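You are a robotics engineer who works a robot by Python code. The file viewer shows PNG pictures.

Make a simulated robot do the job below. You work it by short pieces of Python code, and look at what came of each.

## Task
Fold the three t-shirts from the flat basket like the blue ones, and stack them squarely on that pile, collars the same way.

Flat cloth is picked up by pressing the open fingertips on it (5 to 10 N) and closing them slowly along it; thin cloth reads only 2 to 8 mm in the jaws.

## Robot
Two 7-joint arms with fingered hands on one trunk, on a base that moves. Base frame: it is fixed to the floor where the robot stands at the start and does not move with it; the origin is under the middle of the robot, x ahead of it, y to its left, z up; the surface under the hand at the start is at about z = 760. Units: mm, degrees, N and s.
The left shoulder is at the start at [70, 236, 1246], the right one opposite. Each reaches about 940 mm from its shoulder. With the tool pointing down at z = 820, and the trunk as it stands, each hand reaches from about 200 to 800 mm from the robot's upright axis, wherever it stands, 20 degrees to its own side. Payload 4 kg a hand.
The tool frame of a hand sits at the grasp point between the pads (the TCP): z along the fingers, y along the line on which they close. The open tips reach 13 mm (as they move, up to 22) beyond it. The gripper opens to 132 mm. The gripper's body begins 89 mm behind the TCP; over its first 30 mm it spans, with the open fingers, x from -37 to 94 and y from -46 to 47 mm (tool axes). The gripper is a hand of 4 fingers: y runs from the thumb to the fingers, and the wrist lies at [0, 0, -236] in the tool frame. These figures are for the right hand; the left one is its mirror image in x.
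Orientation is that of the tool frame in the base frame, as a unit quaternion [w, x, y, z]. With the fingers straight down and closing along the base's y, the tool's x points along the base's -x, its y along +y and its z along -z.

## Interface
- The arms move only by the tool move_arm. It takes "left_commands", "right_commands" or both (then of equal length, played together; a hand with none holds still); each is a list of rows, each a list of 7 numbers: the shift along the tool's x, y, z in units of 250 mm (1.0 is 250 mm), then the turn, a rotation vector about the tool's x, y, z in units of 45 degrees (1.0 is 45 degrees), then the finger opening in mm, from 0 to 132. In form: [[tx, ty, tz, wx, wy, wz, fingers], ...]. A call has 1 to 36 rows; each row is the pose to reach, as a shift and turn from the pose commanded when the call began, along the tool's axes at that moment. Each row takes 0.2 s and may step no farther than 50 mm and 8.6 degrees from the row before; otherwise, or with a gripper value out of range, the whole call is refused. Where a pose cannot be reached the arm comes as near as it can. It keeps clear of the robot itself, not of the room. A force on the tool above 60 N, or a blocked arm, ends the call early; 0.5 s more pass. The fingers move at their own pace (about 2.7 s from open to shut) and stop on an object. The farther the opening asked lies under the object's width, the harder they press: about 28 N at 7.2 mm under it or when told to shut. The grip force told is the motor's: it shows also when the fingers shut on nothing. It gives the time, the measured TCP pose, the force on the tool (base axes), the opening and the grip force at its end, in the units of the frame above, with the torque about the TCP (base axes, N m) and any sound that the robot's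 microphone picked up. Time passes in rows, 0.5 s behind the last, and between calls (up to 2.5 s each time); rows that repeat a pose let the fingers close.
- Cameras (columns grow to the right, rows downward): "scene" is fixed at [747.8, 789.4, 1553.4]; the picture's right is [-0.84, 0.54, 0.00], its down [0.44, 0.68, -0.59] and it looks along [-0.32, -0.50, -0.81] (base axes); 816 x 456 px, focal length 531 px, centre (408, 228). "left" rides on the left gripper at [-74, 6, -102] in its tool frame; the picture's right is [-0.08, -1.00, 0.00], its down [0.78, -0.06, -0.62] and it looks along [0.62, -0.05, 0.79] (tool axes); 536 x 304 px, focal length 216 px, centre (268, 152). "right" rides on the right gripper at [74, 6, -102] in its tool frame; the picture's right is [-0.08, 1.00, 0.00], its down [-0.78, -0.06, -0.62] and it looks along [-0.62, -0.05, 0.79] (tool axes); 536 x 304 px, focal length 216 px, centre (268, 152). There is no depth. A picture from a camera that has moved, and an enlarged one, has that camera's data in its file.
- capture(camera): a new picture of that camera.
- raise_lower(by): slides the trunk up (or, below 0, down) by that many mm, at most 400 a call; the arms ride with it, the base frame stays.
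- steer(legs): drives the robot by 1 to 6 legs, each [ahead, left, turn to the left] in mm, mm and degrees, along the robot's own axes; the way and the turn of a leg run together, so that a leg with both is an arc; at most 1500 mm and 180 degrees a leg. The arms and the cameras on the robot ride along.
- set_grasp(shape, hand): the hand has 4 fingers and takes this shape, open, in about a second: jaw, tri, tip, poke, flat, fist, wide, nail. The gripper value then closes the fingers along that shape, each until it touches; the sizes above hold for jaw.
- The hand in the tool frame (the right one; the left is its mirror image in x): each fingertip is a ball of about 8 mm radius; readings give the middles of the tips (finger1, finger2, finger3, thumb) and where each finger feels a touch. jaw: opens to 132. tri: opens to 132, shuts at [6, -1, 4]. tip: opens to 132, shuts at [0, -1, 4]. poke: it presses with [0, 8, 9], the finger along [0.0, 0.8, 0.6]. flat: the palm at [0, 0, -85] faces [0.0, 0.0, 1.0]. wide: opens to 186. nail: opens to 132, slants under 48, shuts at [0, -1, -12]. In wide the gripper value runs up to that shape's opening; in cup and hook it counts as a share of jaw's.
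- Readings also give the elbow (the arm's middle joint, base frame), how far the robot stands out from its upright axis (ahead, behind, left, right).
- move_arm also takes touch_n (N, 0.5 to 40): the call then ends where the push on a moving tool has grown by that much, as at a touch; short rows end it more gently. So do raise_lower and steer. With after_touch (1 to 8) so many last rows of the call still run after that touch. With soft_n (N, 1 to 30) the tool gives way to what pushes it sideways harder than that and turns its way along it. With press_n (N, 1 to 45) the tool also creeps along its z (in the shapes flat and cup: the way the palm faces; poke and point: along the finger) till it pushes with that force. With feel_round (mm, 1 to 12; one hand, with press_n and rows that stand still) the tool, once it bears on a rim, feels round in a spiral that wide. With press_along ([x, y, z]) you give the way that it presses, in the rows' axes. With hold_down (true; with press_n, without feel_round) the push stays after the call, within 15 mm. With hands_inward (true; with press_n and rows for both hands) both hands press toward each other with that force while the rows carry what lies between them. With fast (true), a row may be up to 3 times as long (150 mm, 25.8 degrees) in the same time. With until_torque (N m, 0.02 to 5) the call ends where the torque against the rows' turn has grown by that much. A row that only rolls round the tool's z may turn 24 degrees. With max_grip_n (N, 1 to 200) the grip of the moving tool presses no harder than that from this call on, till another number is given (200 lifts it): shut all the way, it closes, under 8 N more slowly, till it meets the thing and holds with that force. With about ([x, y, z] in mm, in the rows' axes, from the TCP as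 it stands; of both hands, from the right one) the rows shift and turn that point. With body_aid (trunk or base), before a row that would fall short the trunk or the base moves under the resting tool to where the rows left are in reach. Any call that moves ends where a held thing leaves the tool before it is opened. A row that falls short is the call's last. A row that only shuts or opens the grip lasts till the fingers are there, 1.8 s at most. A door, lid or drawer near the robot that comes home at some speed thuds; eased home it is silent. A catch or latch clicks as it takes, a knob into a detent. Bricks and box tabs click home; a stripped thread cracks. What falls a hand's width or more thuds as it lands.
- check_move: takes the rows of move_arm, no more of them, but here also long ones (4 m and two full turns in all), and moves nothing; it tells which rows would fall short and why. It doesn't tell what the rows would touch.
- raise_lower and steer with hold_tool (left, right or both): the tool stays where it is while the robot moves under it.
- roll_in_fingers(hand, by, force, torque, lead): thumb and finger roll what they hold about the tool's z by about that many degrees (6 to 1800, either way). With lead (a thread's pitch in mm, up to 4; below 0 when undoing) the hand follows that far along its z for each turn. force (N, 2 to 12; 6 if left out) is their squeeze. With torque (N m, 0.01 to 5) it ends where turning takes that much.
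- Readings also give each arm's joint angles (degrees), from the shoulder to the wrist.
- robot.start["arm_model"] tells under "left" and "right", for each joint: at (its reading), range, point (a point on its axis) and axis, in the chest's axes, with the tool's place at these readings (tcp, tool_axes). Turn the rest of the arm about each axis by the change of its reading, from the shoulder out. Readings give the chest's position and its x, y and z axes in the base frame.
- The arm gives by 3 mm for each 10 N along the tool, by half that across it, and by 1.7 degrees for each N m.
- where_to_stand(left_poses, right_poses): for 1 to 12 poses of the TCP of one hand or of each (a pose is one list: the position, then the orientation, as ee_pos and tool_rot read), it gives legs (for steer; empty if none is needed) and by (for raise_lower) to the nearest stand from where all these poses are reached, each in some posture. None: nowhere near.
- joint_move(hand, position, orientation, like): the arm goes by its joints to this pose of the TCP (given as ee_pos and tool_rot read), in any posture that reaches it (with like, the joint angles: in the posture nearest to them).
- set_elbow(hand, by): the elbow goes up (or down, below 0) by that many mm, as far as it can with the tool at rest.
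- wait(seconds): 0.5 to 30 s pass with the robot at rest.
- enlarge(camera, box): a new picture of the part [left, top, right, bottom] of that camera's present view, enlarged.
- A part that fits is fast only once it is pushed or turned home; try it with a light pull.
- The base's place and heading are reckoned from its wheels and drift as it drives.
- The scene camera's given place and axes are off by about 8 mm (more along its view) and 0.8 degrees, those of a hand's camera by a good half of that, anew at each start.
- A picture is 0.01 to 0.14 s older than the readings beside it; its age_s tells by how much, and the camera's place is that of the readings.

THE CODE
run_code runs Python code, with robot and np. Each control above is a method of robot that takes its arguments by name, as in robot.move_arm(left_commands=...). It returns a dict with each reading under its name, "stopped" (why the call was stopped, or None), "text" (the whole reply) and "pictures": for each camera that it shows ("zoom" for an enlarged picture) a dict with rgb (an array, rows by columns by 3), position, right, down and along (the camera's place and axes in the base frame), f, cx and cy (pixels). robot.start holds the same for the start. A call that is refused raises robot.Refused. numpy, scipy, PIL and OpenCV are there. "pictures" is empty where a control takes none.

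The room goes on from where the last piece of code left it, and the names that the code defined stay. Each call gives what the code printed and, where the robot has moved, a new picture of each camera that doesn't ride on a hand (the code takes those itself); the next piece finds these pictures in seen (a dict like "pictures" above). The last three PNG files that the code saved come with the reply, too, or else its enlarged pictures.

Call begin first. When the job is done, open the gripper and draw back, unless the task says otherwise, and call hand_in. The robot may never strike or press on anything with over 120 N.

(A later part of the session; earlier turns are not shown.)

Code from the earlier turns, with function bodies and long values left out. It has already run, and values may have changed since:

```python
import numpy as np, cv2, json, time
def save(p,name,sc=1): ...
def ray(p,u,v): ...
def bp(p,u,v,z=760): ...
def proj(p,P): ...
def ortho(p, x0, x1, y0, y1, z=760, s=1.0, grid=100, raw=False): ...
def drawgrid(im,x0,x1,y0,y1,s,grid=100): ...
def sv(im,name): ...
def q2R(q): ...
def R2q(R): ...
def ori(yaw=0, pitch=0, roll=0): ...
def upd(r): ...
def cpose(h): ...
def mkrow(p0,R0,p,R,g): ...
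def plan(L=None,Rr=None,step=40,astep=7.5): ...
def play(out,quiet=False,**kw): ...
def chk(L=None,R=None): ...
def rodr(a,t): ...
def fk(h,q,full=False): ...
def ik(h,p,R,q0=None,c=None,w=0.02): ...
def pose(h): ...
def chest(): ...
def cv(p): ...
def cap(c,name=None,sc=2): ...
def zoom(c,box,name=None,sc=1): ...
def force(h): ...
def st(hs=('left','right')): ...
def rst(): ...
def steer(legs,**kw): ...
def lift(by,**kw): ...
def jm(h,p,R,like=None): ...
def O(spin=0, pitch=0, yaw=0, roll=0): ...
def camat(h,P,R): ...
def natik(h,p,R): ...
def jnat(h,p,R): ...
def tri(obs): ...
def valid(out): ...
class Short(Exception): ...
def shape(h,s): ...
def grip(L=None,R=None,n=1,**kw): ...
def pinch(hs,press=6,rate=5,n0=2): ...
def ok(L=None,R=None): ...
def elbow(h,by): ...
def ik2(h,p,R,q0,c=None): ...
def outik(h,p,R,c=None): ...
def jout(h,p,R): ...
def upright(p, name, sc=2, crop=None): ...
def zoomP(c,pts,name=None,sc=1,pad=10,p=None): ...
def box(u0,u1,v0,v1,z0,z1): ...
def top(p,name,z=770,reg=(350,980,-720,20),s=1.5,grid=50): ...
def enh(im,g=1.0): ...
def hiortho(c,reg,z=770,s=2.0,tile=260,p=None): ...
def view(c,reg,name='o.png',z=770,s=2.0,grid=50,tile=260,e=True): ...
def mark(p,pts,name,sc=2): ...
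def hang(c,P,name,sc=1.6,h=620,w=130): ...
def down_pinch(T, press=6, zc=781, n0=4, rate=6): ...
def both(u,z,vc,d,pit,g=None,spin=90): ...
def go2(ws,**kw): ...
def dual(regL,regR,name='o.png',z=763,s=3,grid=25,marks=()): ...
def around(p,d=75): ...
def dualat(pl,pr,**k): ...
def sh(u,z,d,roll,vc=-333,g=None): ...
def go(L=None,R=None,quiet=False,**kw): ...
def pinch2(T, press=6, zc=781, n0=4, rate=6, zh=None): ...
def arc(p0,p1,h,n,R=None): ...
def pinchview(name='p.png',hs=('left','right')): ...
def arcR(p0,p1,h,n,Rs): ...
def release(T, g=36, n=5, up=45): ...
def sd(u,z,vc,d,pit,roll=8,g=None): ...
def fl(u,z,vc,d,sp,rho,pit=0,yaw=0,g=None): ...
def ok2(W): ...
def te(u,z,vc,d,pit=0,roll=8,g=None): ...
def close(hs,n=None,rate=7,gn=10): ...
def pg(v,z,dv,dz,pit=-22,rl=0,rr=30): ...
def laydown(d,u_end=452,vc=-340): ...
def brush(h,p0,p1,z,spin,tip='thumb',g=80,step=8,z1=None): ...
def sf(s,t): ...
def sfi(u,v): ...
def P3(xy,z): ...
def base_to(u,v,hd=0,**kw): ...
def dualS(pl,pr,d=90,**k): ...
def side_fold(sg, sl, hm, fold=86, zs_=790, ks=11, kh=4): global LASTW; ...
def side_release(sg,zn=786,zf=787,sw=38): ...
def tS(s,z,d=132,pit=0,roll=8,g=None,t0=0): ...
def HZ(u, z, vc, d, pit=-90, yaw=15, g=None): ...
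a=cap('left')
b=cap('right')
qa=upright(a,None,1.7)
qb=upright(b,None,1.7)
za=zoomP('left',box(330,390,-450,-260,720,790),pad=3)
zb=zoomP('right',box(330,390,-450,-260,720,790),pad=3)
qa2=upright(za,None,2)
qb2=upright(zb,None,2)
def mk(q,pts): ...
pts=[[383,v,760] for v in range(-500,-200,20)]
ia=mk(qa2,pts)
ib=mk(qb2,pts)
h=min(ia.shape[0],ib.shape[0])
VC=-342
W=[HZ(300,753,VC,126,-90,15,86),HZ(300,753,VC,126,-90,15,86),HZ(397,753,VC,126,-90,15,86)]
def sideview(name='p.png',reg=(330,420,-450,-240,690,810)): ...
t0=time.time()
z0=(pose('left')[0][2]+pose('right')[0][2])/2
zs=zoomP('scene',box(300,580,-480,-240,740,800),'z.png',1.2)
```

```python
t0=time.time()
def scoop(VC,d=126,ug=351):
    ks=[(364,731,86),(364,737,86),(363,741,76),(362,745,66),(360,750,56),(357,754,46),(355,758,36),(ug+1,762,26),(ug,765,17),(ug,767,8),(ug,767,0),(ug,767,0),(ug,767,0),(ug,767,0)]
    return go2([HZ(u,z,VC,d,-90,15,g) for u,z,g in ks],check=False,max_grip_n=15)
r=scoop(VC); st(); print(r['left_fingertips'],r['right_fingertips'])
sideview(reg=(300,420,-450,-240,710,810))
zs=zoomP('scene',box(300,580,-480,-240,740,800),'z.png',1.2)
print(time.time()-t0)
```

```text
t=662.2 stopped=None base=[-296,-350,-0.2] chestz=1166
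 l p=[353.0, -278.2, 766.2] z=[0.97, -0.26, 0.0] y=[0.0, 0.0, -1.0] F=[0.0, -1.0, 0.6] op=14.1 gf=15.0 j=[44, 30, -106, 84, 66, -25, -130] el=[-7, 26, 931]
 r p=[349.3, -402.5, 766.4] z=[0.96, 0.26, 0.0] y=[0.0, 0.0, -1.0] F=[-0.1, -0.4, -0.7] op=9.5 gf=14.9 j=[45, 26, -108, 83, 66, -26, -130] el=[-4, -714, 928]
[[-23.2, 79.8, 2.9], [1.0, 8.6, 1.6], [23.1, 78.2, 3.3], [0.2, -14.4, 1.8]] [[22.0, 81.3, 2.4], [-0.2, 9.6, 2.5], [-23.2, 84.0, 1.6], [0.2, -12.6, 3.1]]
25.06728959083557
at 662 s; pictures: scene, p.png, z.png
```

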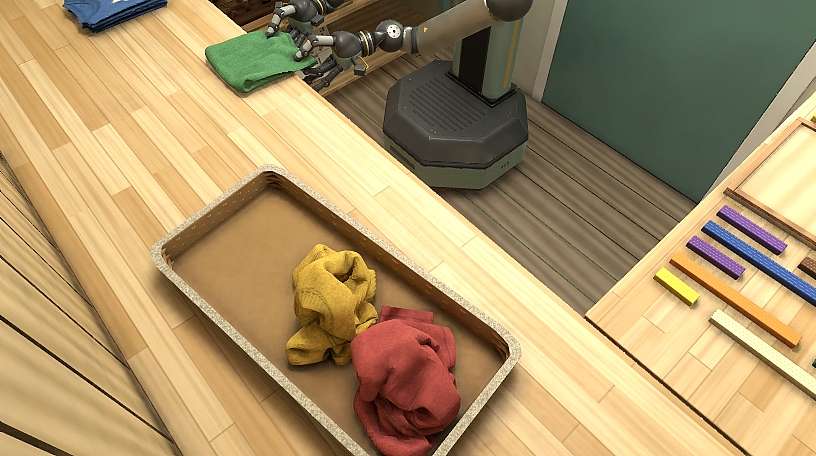

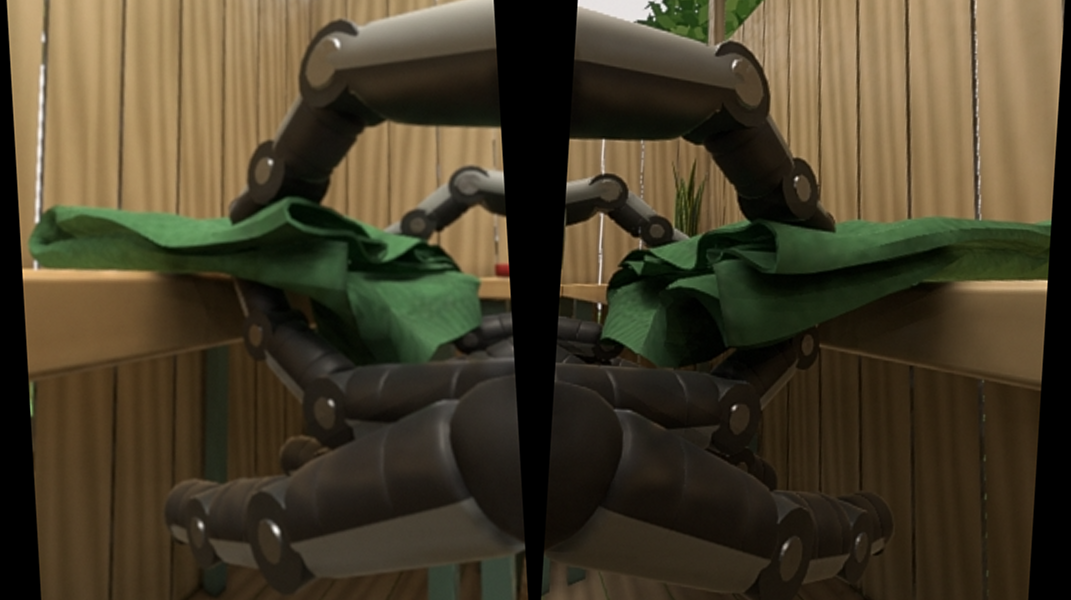

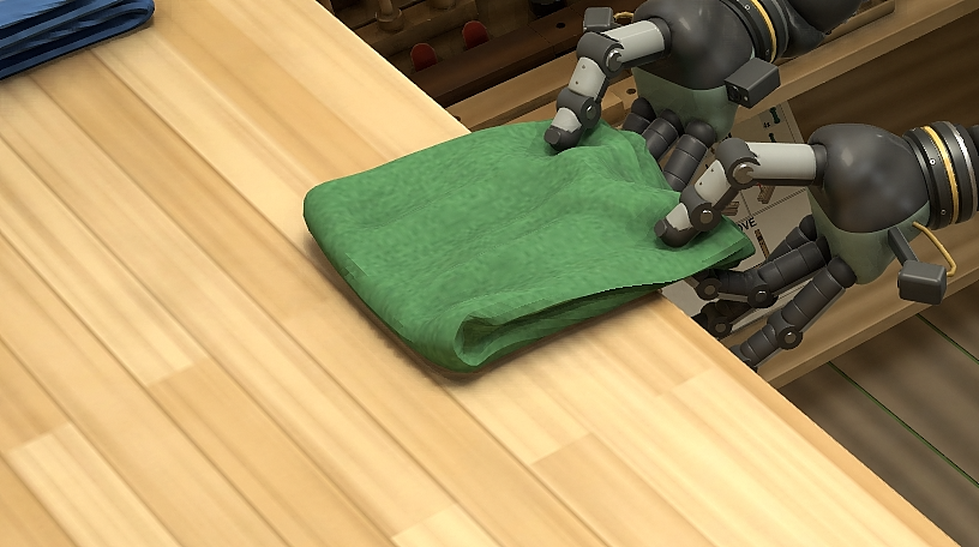

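```python
t0=time.time()
W=[HZ(352,800,VC,126,-90,15),HZ(360,870,VC,126,-80,15),HZ(410,940,VC,126,-55,15),HZ(440,1000,VC,126,-30,15)]
print(ok2(W)); go2(W,step=18); st()
zs=zoomP('scene',box(380,520,-480,-240,760,1000),'z.png',1.2)
print(time.time()-t0)
```

```text
ok
t=665.9 stopped=None base=[-296,-350,-0.2] chestz=1172
 l p=[441.5, -278.5, 999.8] z=[0.49, -0.26, -0.84] y=[-0.86, 0.0, -0.5] F=[-0.3, -1.2, -0.5] op=12.0 gf=15.0 j=[86, 24, -63, 75, -81, -22, -51] el=[108, -5, 1164]
 r p=[439.5, -402.0, 1000.2] z=[0.48, 0.26, -0.84] y=[-0.87, -0.0, -0.5] F=[0.4, 0.0, -0.1] op=7.4 gf=15.3 j=[84, 19, -60, 72, -82, -25, -52] el=[109, -676, 1161]
40.8532280921936
at 666 s; pictures: scene, z.png
```

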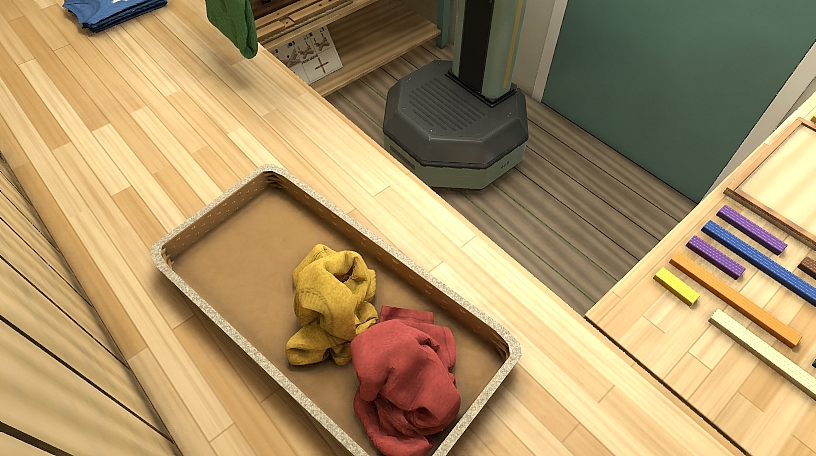

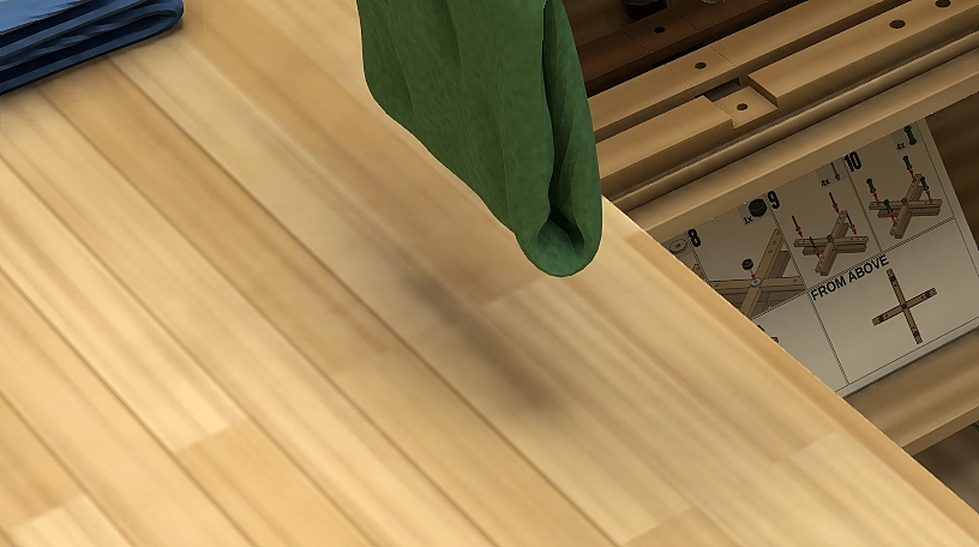

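```python
t0=time.time()
lift(70)
base_to(-80,-350); st()
W=[HZ(430,1050,VC,126,-5,12)]
print(ok2(W)); go2(W,step=30); st()
print(time.time()-t0)
```

```text
t=671.1 stopped=None base=[-80,-355,-0.7] chestz=1241
 l p=[658.0, -282.2, 1069.6] z=[0.49, -0.26, -0.84] y=[-0.86, 0.01, -0.5] F=[-0.2, -1.2, 0.0] op=11.0 gf=15.4 j=[85, 24, -63, 75, -81, -22, -51] el=[328, -5, 1234]
 r p=[655.3, -407.4, 1070.2] z=[0.48, 0.26, -0.84] y=[-0.86, -0.0, -0.5] F=[-0.7, 0.1, -0.3] op=7.0 gf=15.6 j=[84, 19, -60, 72, -82, -25, -52] el=[323, -681, 1227]
ok
t=673.5 stopped=None base=[-80,-355,-0.7] chestz=1243
 l p=[426.8, -279.5, 1049.8] z=[0.09, -0.21, -0.97] y=[-1.0, 0.0, -0.09] F=[-0.6, -0.1, -1.0] op=10.0 gf=15.1 j=[115, 34, -101, 112, -72, 17, -9] el=[275, 48, 1365]
 r p=[428.1, -403.4, 1050.9] z=[0.08, 0.21, -0.97] y=[-1.0, 0.0, -0.08] F=[-0.1, -0.2, 0.6] op=6.8 gf=15.4 j=[110, 29, -96, 108, -75, 16, -9] el=[285, -732, 1352]
66.84709811210632
at 674 s; pictures: scene
```

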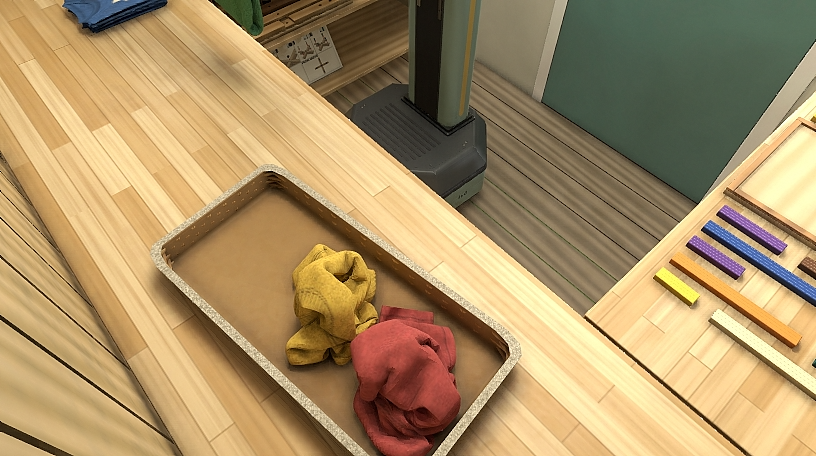

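```python
print('side leg',bp(qa,447,922,0),'main leg',bp(qa,400,917,0))
S=cap('scene')
for z in(0,100,200): print(z,[np.round(bp(S,x,y,z)[:2]).tolist() for x,y in((459,208),(483,189),(487,122),(349,113),(392,84))])
print('shelf edge', [np.round(bp(S,x,y,z)[:2]).tolist() for z in(100,150,200,250) for x,y in((330,95),(408,52))])
```

```text
side leg [ 370.61676726 -899.85792533    0.        ] main leg [ 438.79463928 -857.88868963    0.        ]
0 [[-90.0, -126.0], [-223.0, -131.0], [-504.0, -378.0], [-99.0, -807.0], [-362.0, -832.0]]
100 [[-29.0, -75.0], [-154.0, -80.0], [-416.0, -311.0], [-37.0, -713.0], [-283.0, -736.0]]
200 [[32.0, -24.0], [-84.0, -28.0], [-328.0, -243.0], [24.0, -618.0], [-204.0, -639.0]]
shelf edge [[-45.0, -851.0], [-479.0, -856.0], [-14.0, -799.0], [-433.0, -804.0], [17.0, -747.0], [-387.0, -751.0], [48.0, -695.0], [-341.0, -699.0]]
at 676 s; pictures: none, as the robot has not moved
```

```python
t0=time.time()
base_to(130,-505); st()
PV=-787
W=[HZ(540,1030,-680,126,-5,14),HZ(480,1005,PV,126,-5,14)]
print(ok2(W),ok2(W+[HZ(560,920,PV,126,0,14),HZ(635,822,PV,126,0,14)]))
print(time.time()-t0)
```

```text
t=678.9 stopped=None base=[130,-500,-0.8] chestz=1244
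 l p=[636.8, -429.5, 1049.0] z=[0.08, -0.21, -0.97] y=[-1.0, 0.0, -0.09] F=[-0.2, 0.0, -0.2] op=9.9 gf=15.3 j=[114, 34, -101, 112, -72, 17, -9] el=[486, -101, 1368]
 r p=[638.2, -553.5, 1048.8] z=[0.08, 0.21, -0.97] y=[-1.0, 0.0, -0.08] F=[-0.8, 0.3, -0.8] op=6.8 gf=15.0 j=[110, 29, -96, 108, -75, 16, -9] el=[492, -880, 1353]
right hand would fall short: row 10 (row 10: joint 3, 5 at its end (1 is at the shoulder); short by 9.0 mm and 0.0 degrees; another posture of the arm reaches the last po right hand would fall short: row 7 (row 7: joint 3, 5 at its end (1 is at the shoulder); short by 9.0 mm and 0.0 degrees; another posture of the arm reaches the last pose
29.6650390625
at 679 s; pictures: scene
```

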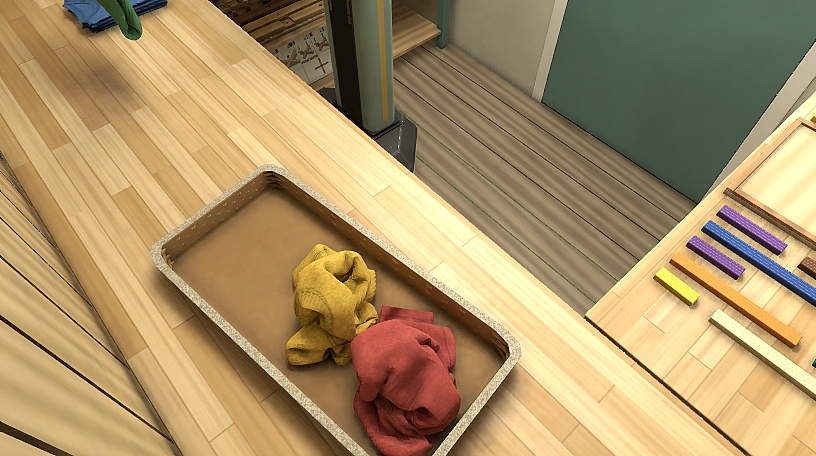

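```python
def PZ(u,z,vc,pit=0,d=126,rl=14,rr=14,g=None,yaw=0):
    c,s=np.cos(np.radians(yaw)),np.sin(np.radians(yaw))
    return ([u-s*d/2,vc+c*d/2,z],O(90,pit,yaw,roll=-rl),g),([u+s*d/2,vc-c*d/2,z],O(90,pit,yaw,roll=rr),g)
for pit,rl,rr in((5,14,14),(10,16,12),(5,18,10)):
    W=[PZ(560,1020,-680,pit,rl=rl,rr=rr),PZ(478,1000,PV,pit,rl=rl,rr=rr)]
    print(pit,rl,rr,ok2(W),'|',ok2(W+[PZ(560,920,PV,pit,rl=rl,rr=rr),PZ(635,822,PV,pit,rl=rl,rr=rr)]),'|',ok2(W+[PZ(560,920,PV,pit,rl=rl,rr=rr),PZ(690,822,PV,0,rl=rl,rr=rr)]))
```

```text
5 14 14 ok | ok | ok
10 16 12 ok | ok | ok
5 18 10 ok | ok | ok
at 681 s; pictures: scene
```

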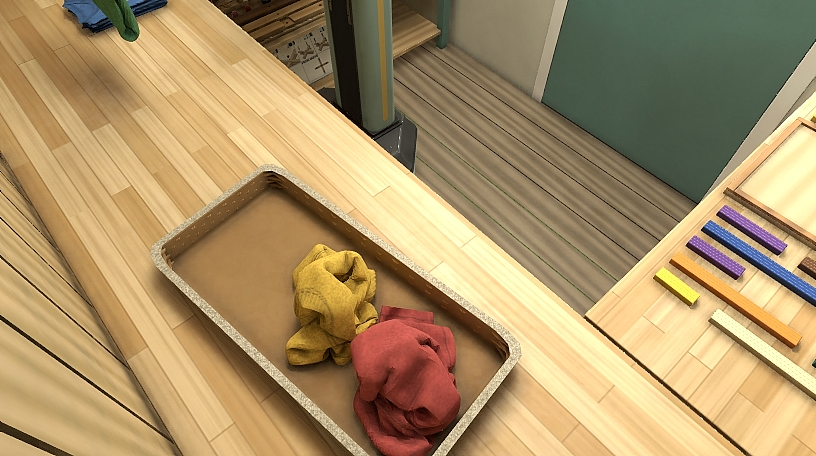

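```python
t0=time.time()
go2([PZ(560,1020,-680,8),PZ(482,1000,PV,8)],step=25); st()
PR=[[468,-710],[468,-872],[664,-700],[664,-876],[683,-738],[685,-835]]
dual((420,720,-940,-640),(420,720,-940,-640),s=1.8,z=793,grid=50,marks=PR)
upright(cap('left'),'left.png',1.5)
zs=zoomP('scene',box(420,700,-800,-680,760,800),'z.png',1.2)
print(time.time()-t0)
```

```text
t=685.1 stopped=None base=[130,-500,-0.8] chestz=1242
 l p=[479.5, -725.0, 1001.0] z=[-0.14, -0.25, -0.96] y=[-0.99, 0.0, 0.14] F=[1.0, -0.7, -0.6] op=9.6 gf=14.9 j=[105, -9, -93, 94, -67, 17, 20] el=[527, -358, 1327]
 r p=[479.9, -850.1, 999.7] z=[-0.13, 0.24, -0.96] y=[-0.99, 0.0, 0.14] F=[0.1, -0.0, -1.4] op=6.7 gf=15.2 j=[140, 77, -133, 126, -84, 26, -43] el=[274, -1076, 1303]
63.868913412094116
at 686 s; pictures: scene, o.png, left.png, z.png
```

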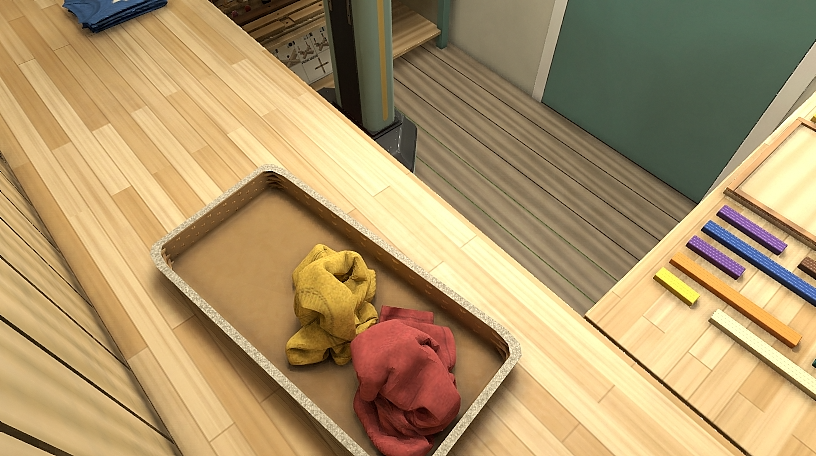

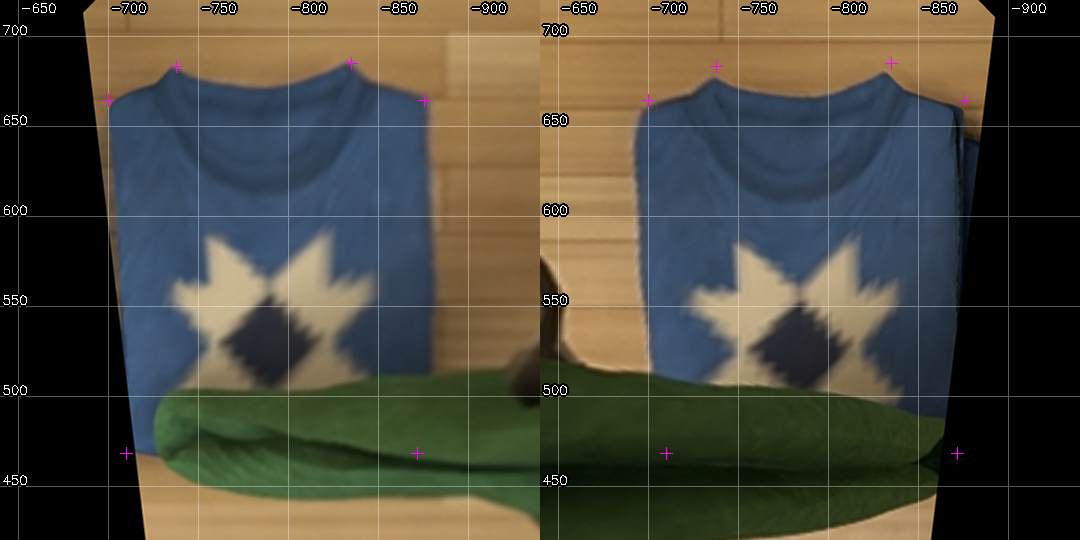

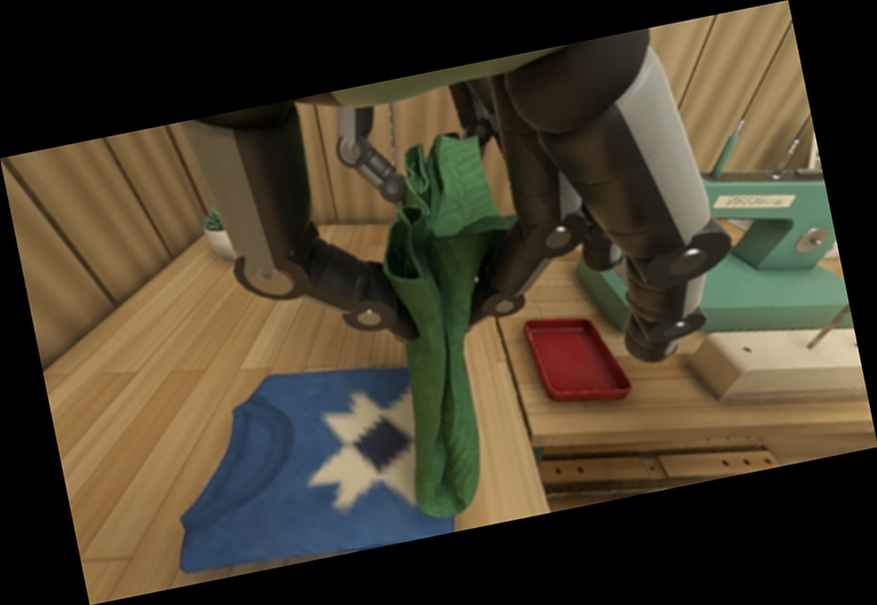

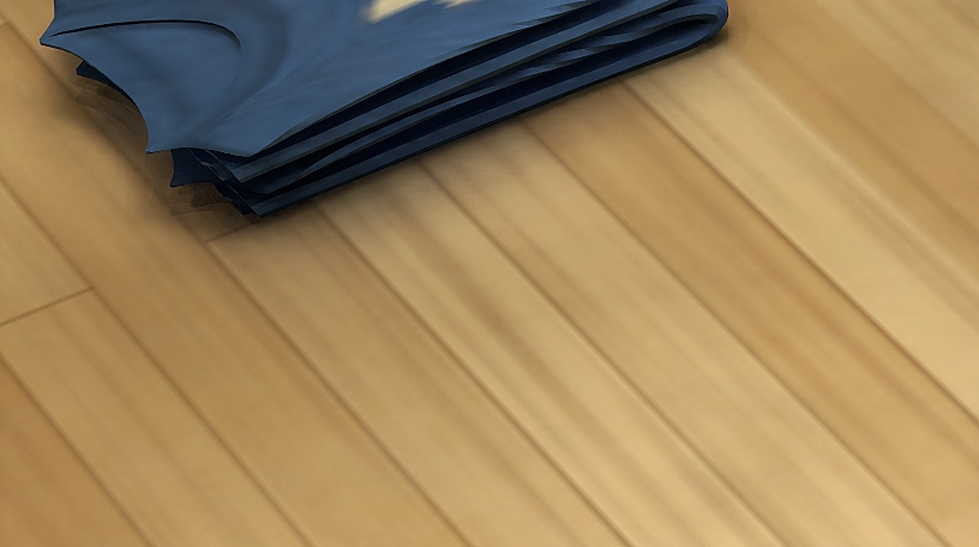

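```python
t0=time.time(); PV=-785
go2([PZ(486,985,PV,8),PZ(498,970,PV,8),PZ(528,958,PV,8),PZ(565,940,PV,8),PZ(597,912,PV,8)],step=12); st()
upright(cap('left'),'left.png',1.5); upright(cap('right'),'right.png',1.5)
zs=zoomP('scene',box(420,700,-800,-680,760,800),'z.png',1.2)
print(time.time()-t0)
```

```text
t=689.7 stopped=None base=[130,-500,-0.8] chestz=1244
 l p=[594.5, -721.8, 911.4] z=[-0.14, -0.24, -0.96] y=[-0.99, 0.0, 0.14] F=[-0.1, -0.1, 0.4] op=9.5 gf=15.0 j=[98, -13, -107, 70, -60, 22, 0] el=[528, -376, 1283]
 r p=[594.2, -848.6, 912.1] z=[-0.13, 0.24, -0.96] y=[-0.99, 0.0, 0.14] F=[0.3, 0.7, 0.1] op=6.7 gf=14.9 j=[116, 59, -130, 102, -67, 24, -49] el=[376, -1028, 1309]
51.53240704536438
at 690 s; pictures: scene, left.png, right.png, z.png
```

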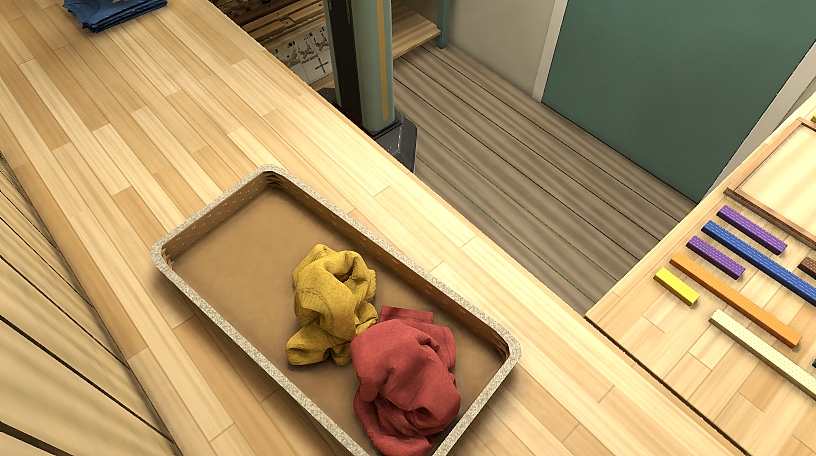

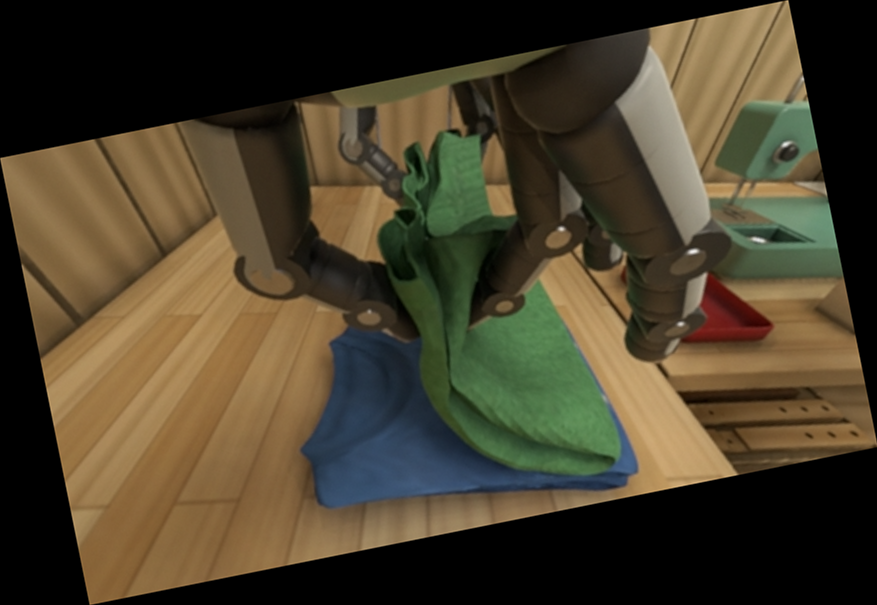

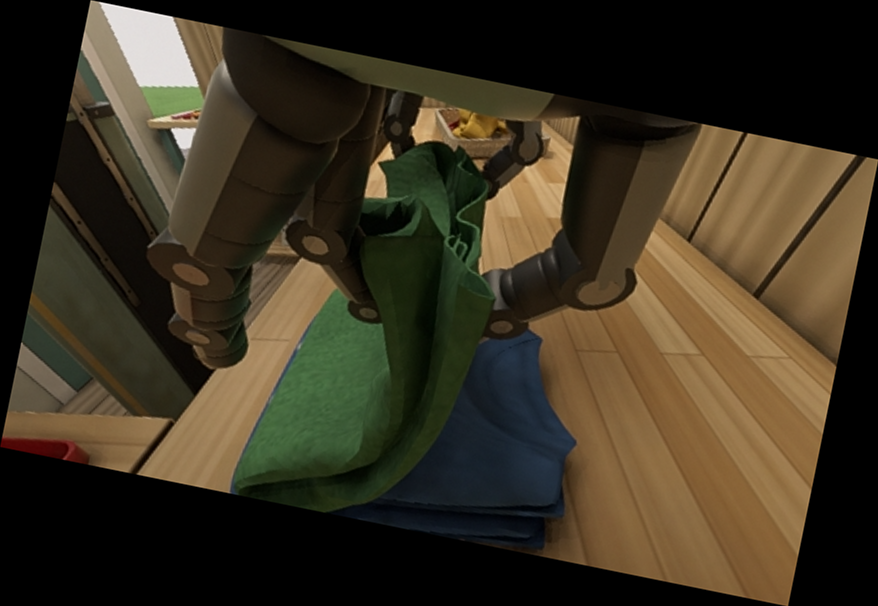

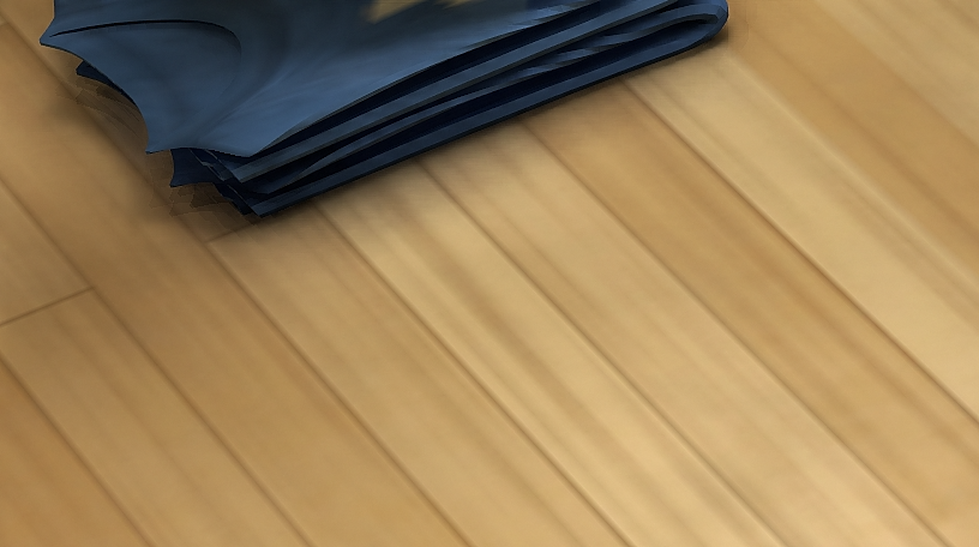

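```python
print(st())
import inspect
```

```text
t=689.7 stopped=None base=[130,-500,-0.8] chestz=1244
 l p=[594.5, -721.8, 911.4] z=[-0.14, -0.24, -0.96] y=[-0.99, 0.0, 0.14] F=[-0.1, -0.1, 0.4] op=9.5 gf=15.0 j=[98, -13, -107, 70, -60, 22, 0] el=[528, -376, 1283]
 r p=[594.2, -848.6, 912.1] z=[-0.13, 0.24, -0.96] y=[-0.99, 0.0, 0.14] F=[0.3, 0.7, 0.1] op=6.7 gf=14.9 j=[116, 59, -130, 102, -67, 24, -49] el=[376, -1028, 1309]
None
at 690 s; pictures: none, as the robot has not moved
```

```python
PV=-781
go2([PZ(620,880,PV,8),PZ(633,848,PV,8)],step=14); st()
zoomP('scene',(420,760,-920,-660,780,900),'a.png',5)
ims=[upright(cap(c),None,1.5) if False else cap(c)['rgb'] for c in('left','right')]
sv(cv2.resize(np.vstack(ims),None,fx=1.6,fy=1.6,interpolation=cv2.INTER_CUBIC),'b.png')
```

```text
t=691.7 stopped=None base=[130,-500,-0.8] chestz=1242
 l p=[631.0, -718.0, 849.0] z=[-0.14, -0.24, -0.96] y=[-0.99, 0.0, 0.14] F=[-0.7, -0.1, 0.7] op=9.5 gf=15.0 j=[92, -17, -115, 57, -56, 25, -7] el=[522, -400, 1238]
 r p=[631.6, -843.6, 847.2] z=[-0.13, 0.24, -0.96] y=[-0.99, 0.0, 0.14] F=[-0.3, -0.1, 0.3] op=6.7 gf=15.2 j=[102, 53, -126, 90, -62, 23, -52] el=[420, -1002, 1274]
Traceback (most recent call last):
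  File "code119", line 3, in <module>
    zoomP('scene',(420,760,-920,-660,780,900),'a.png',5)
    ~~~~~^^^^^^^^^^^^^^^^^^^^^^^^^^^^^^^^^^^^^^^^^^^^^^^
  File "code24", line 5, in zoomP
    p=p or cap(c); uv,_=proj(p,np.array(pts,float)); H,W=p['rgb'].shape[:2]
                        ~~~~^^^^^^^^^^^^^^^^^^^^^^^
  File "code2", line 9, in proj
    P=np.asarray(P,float); d=P-np.array(p['position'])
                             ~^~~~~~~~~~~~~~~~~~~~~~~~
ValueError: operands could not be broadcast together with shapes (6,) (3,)
at 692 s; pictures: scene
```

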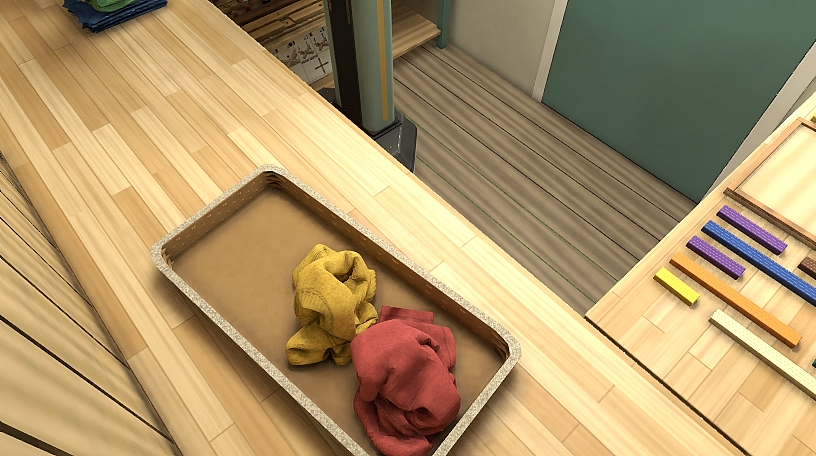

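```python
zoom('scene',[40,0,200,70],'a.png') if 'name' in inspect.signature(zoom).parameters else None
ims=[cap(c)['rgb'] for c in('left','right')]
sv(cv2.resize(np.vstack(ims),None,fx=1.6,fy=1.6,interpolation=cv2.INTER_CUBIC),'b.png')
```

```text
at 692 s; pictures: a.png, b.png
```

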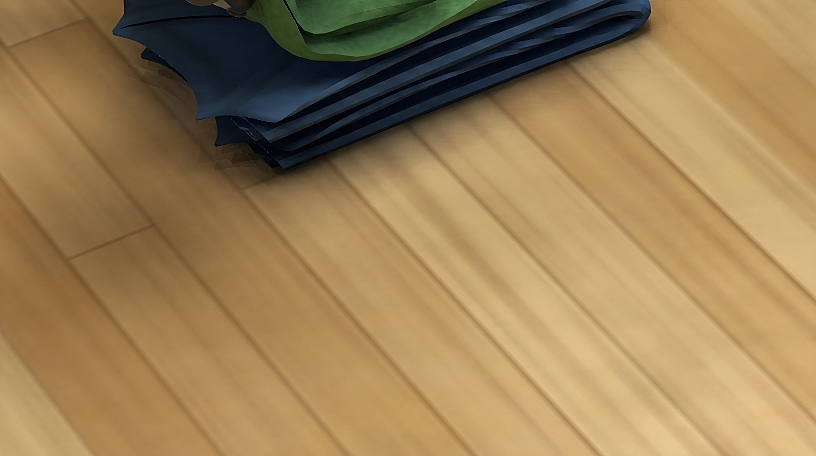

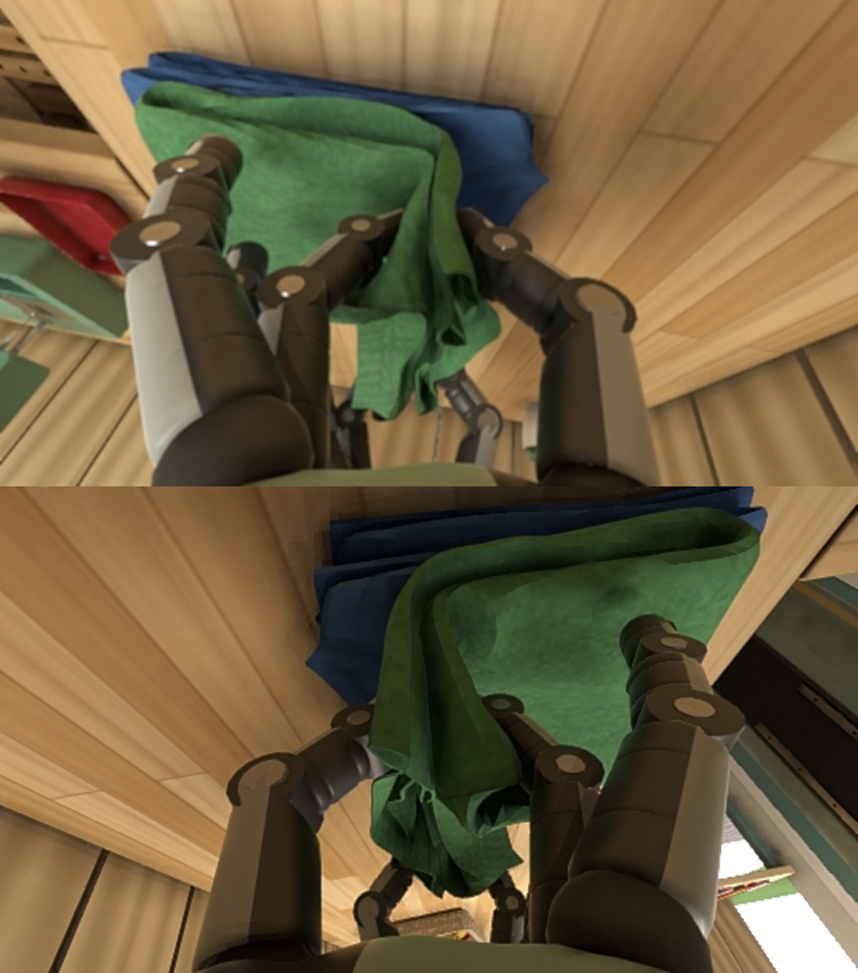

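```python
for pit in(15,22,30):
    print(pit, ok2([PZ(640,835,PV,(8+pit)/2),PZ(645,825,PV,pit)]))
```

```text
15 left hand would fall short: row 2 (row 2: joint 2 at its end (1 is at the shoulder); short by 5.0 mm and 1.0 degrees; the last pose is in reach with the trunk moved by -5
22 left hand would fall short: row 2 (row 2: joint 2 at its end (1 is at the shoulder); short by 12.0 mm and 7.0 degrees; the last pose is in reach with the trunk moved by -
30 left hand would fall short: row 2, 3, 4 (row 2: joint 2 at its end (1 is at the shoulder); short by 5.0 mm and 3.0 degrees; the last pose is in reach with the trunk moved
at 692 s; pictures: scene
```

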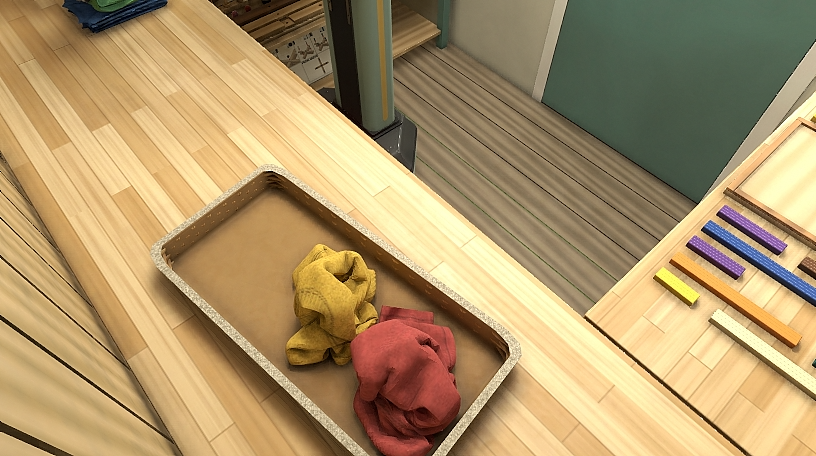

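```python
r=lift(-60,hold_tool='both'); print(r['stopped']); st()
for pit in(15,22,30):
    print(pit, ok2([PZ(640,835,PV,(8+pit)/2),PZ(645,825,PV,pit)]))
```

```text
None
t=693.5 stopped=None base=[130,-500,-0.8] chestz=1186
 l p=[631.7, -717.2, 852.1] z=[-0.14, -0.24, -0.96] y=[-0.99, 0.0, 0.14] F=[0.3, 0.4, 0.3] op=9.5 gf=14.8 j=[98, -15, -111, 61, -59, 27, -6] el=[526, -390, 1219]
 r p=[631.9, -843.3, 847.7] z=[-0.13, 0.24, -0.96] y=[-0.99, 0.0, 0.14] F=[-0.2, -0.2, 0.4] op=6.7 gf=14.6 j=[108, 55, -122, 93, -70, 25, -52] el=[407, -1009, 1239]
15 ok
22 left hand would fall short: row 2 (row 2: joint 2 at its end (1 is at the shoulder); short by 8.0 mm and 5.0 degrees; no clear posture reaches the last pose from here; it
30 left hand would fall short: row 3, 4 (row 3: joint 2 at its end (1 is at the shoulder); short by 7.0 mm and 5.0 degrees; the last pose is in reach with the trunk moved by
at 694 s; pictures: scene
```

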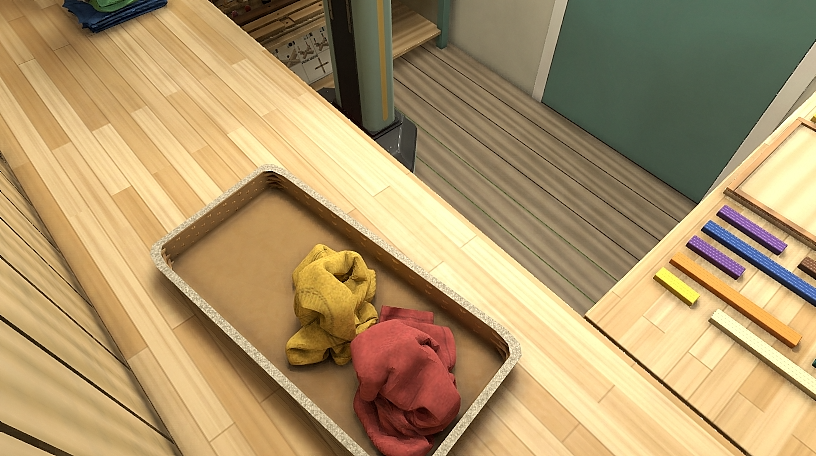

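```python
go2([PZ(639,838,PV,12),PZ(643,827,PV,15)],step=10); st()
ims=[cap(c)['rgb'] for c in('left','right')]
sv(cv2.resize(np.vstack(ims),None,fx=1.6,fy=1.6,interpolation=cv2.INTER_CUBIC),'b.png')
zoom('scene',[40,0,200,70],'a.png')
```

```text
t=695.4 stopped=None base=[130,-500,-0.8] chestz=1186
 l p=[643.8, -718.2, 825.3] z=[-0.25, -0.24, -0.94] y=[-0.97, 0.0, 0.25] F=[0.4, 1.4, 1.5] op=9.5 gf=15.1 j=[94, -23, -119, 43, -59, 42, -12] el=[508, -433, 1191]
 r p=[644.9, -841.7, 828.3] z=[-0.25, 0.24, -0.94] y=[-0.97, -0.0, 0.26] F=[0.1, 0.3, 1.1] op=6.7 gf=14.7 j=[103, 46, -125, 80, -72, 33, -58] el=[449, -974, 1228]
at 695 s; pictures: scene, b.png, a.png
```

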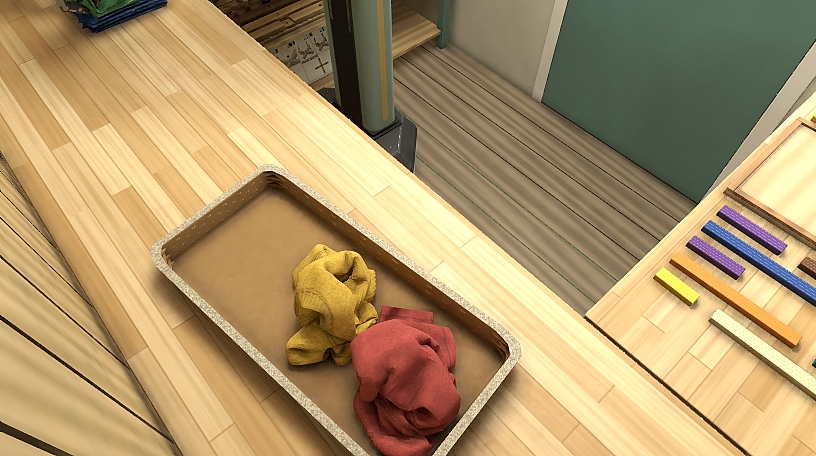

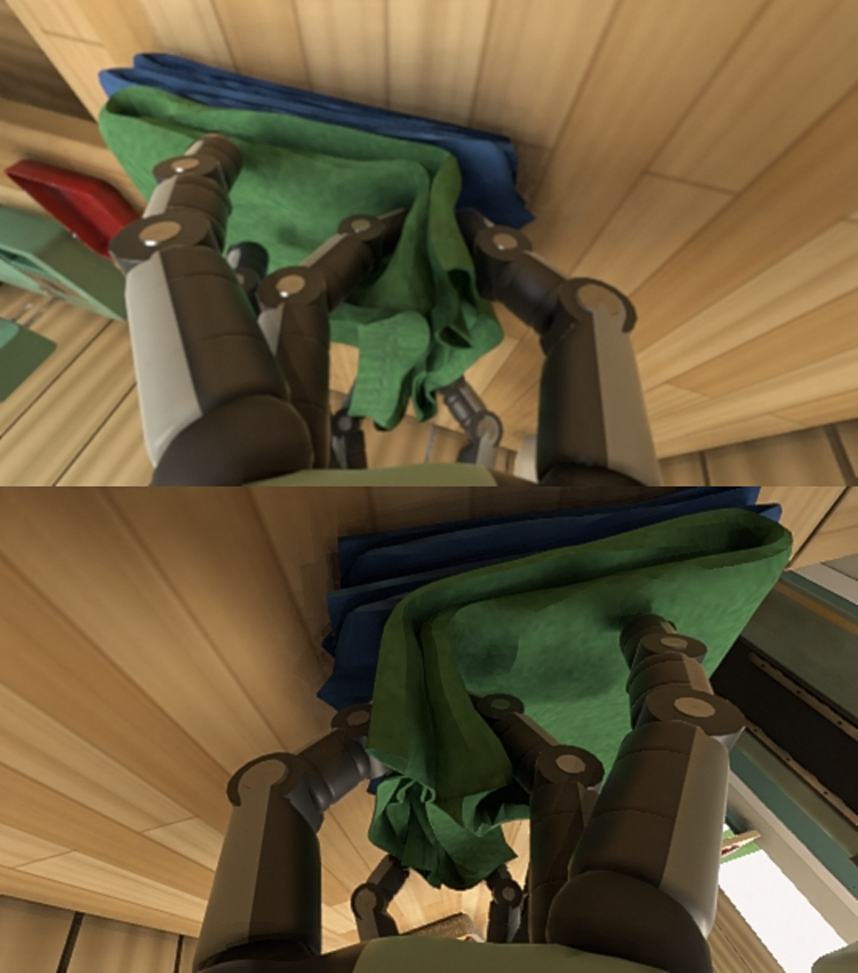

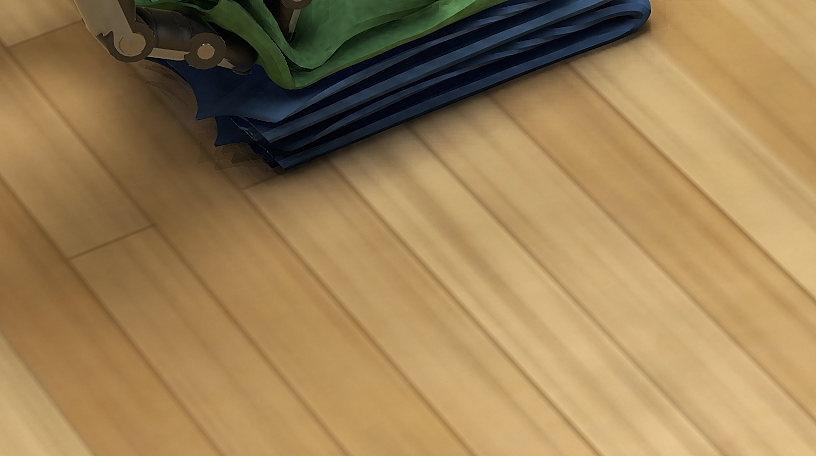

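```python
W=[PZ(644,829,PV,15,g=10),PZ(646,830,PV,15,g=16),PZ(649,831,PV,14,g=24),PZ(653,832,PV,13,g=32),PZ(657,833,PV,12,g=40),PZ(657,833,PV,12,g=40),
   PZ(667,834,PV,10,g=40),PZ(677,835,PV,8,g=40),PZ(687,836,PV,6,g=40)]
print(ok2(W))
go2(W,check=False); st()
ims=[cap(c)['rgb'] for c in('left','right')]
sv(cv2.resize(np.vstack(ims),None,fx=1.6,fy=1.6,interpolation=cv2.INTER_CUBIC),'b.png')
zoom('scene',[40,0,200,70],'a.png')
```

```text
ok
t=698.5 stopped=None base=[130,-500,-0.8] chestz=1184
 l p=[687.5, -718.1, 834.2] z=[-0.1, -0.24, -0.97] y=[-0.99, 0.0, 0.1] F=[-0.1, -0.2, -0.1] op=39.1 gf=0.0 j=[97, -22, -122, 44, -54, 38, -10] el=[510, -427, 1207]
 r p=[688.9, -844.8, 837.3] z=[-0.1, 0.25, -0.96] y=[-0.99, -0.0, 0.11] F=[-0.3, -0.3, -0.3] op=38.5 gf=0.0 j=[104, 48, -122, 80, -67, 28, -57] el=[444, -980, 1229]
at 699 s; pictures: scene, b.png, a.png
```

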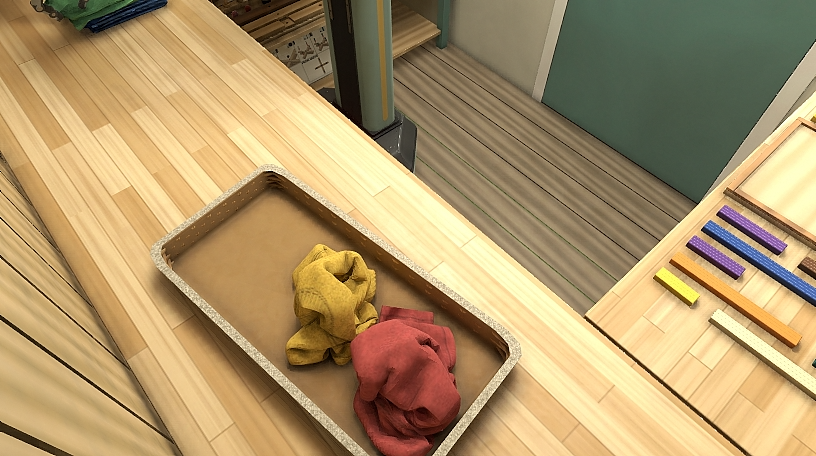

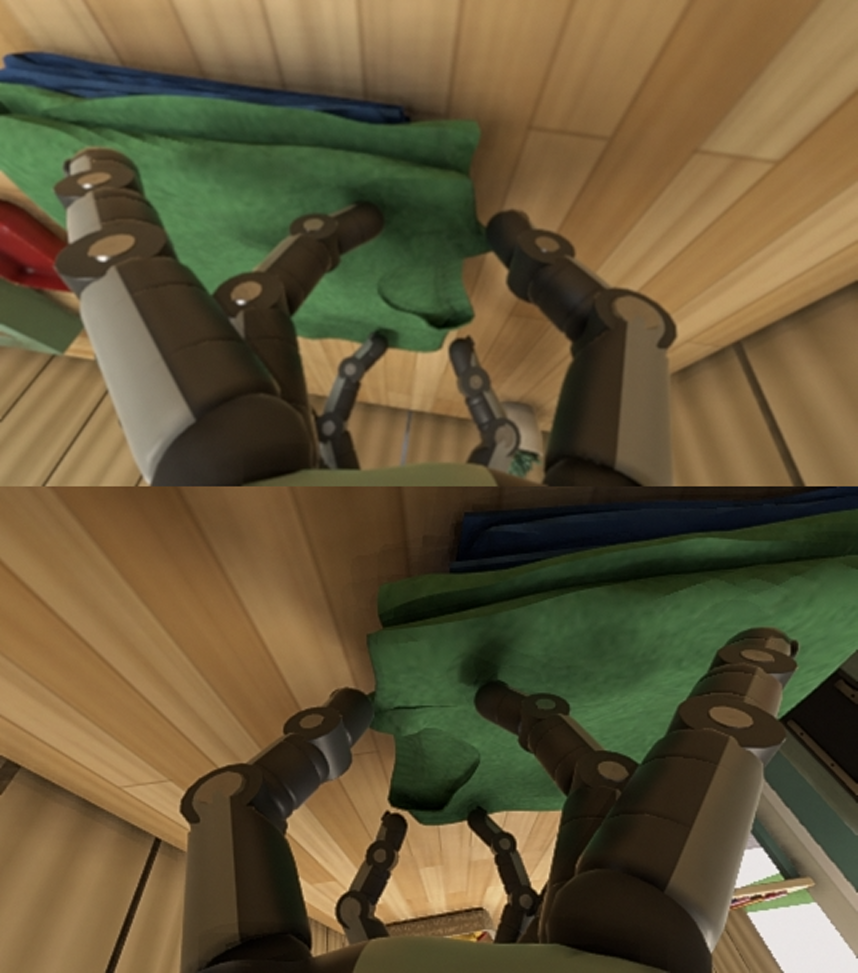

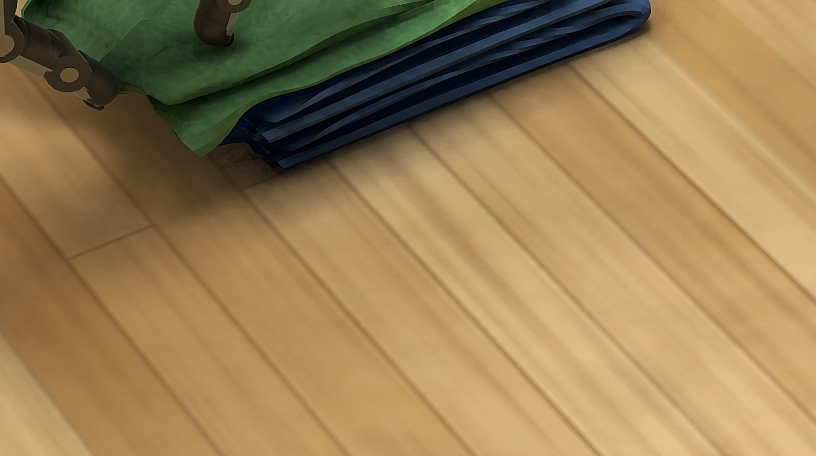

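```python
go2([PZ(687,870,PV,4,g=44),PZ(680,930,PV,0,g=50)],step=25)
lift(60)
go(L=[([600,-560,1000],O(90,0,0,roll=-8),50),([520,-400,1000],O(90,0),50)],R=[([620,-840,1000],O(90,0,0,roll=8),80),([540,-800,960],O(45,0),132)],step=40)
go(R=[([515,-790,915],O(0,0),132)],step=40); st()
view('right',(430,760,-930,-650),'a.png',z=812,s=3,grid=25,e=False)
zoom('scene',[40,0,200,70],'b.png')
```

```text
t=706.0 stopped=None base=[130,-500,-0.8] chestz=1246
 l p=[519.0, -400.1, 1002.3] z=[0.0, 0.0, -1.0] y=[-1.0, -0.0, -0.0] F=[-0.1, 0.8, 0.3] op=49.4 gf=0.0 j=[121, 29, -110, 131, -69, 17, 11] el=[480, -126, 1402]
 r p=[515.0, -788.9, 916.3] z=[0.01, -0.0, -1.0] y=[0.0, 1.0, -0.0] F=[0.3, 1.1, -0.7] op=132.1 gf=0.0 j=[114, 60, -122, 132, -73, 1, 69] el=[377, -1027, 1312]
at 706 s; pictures: scene, a.png, b.png
```

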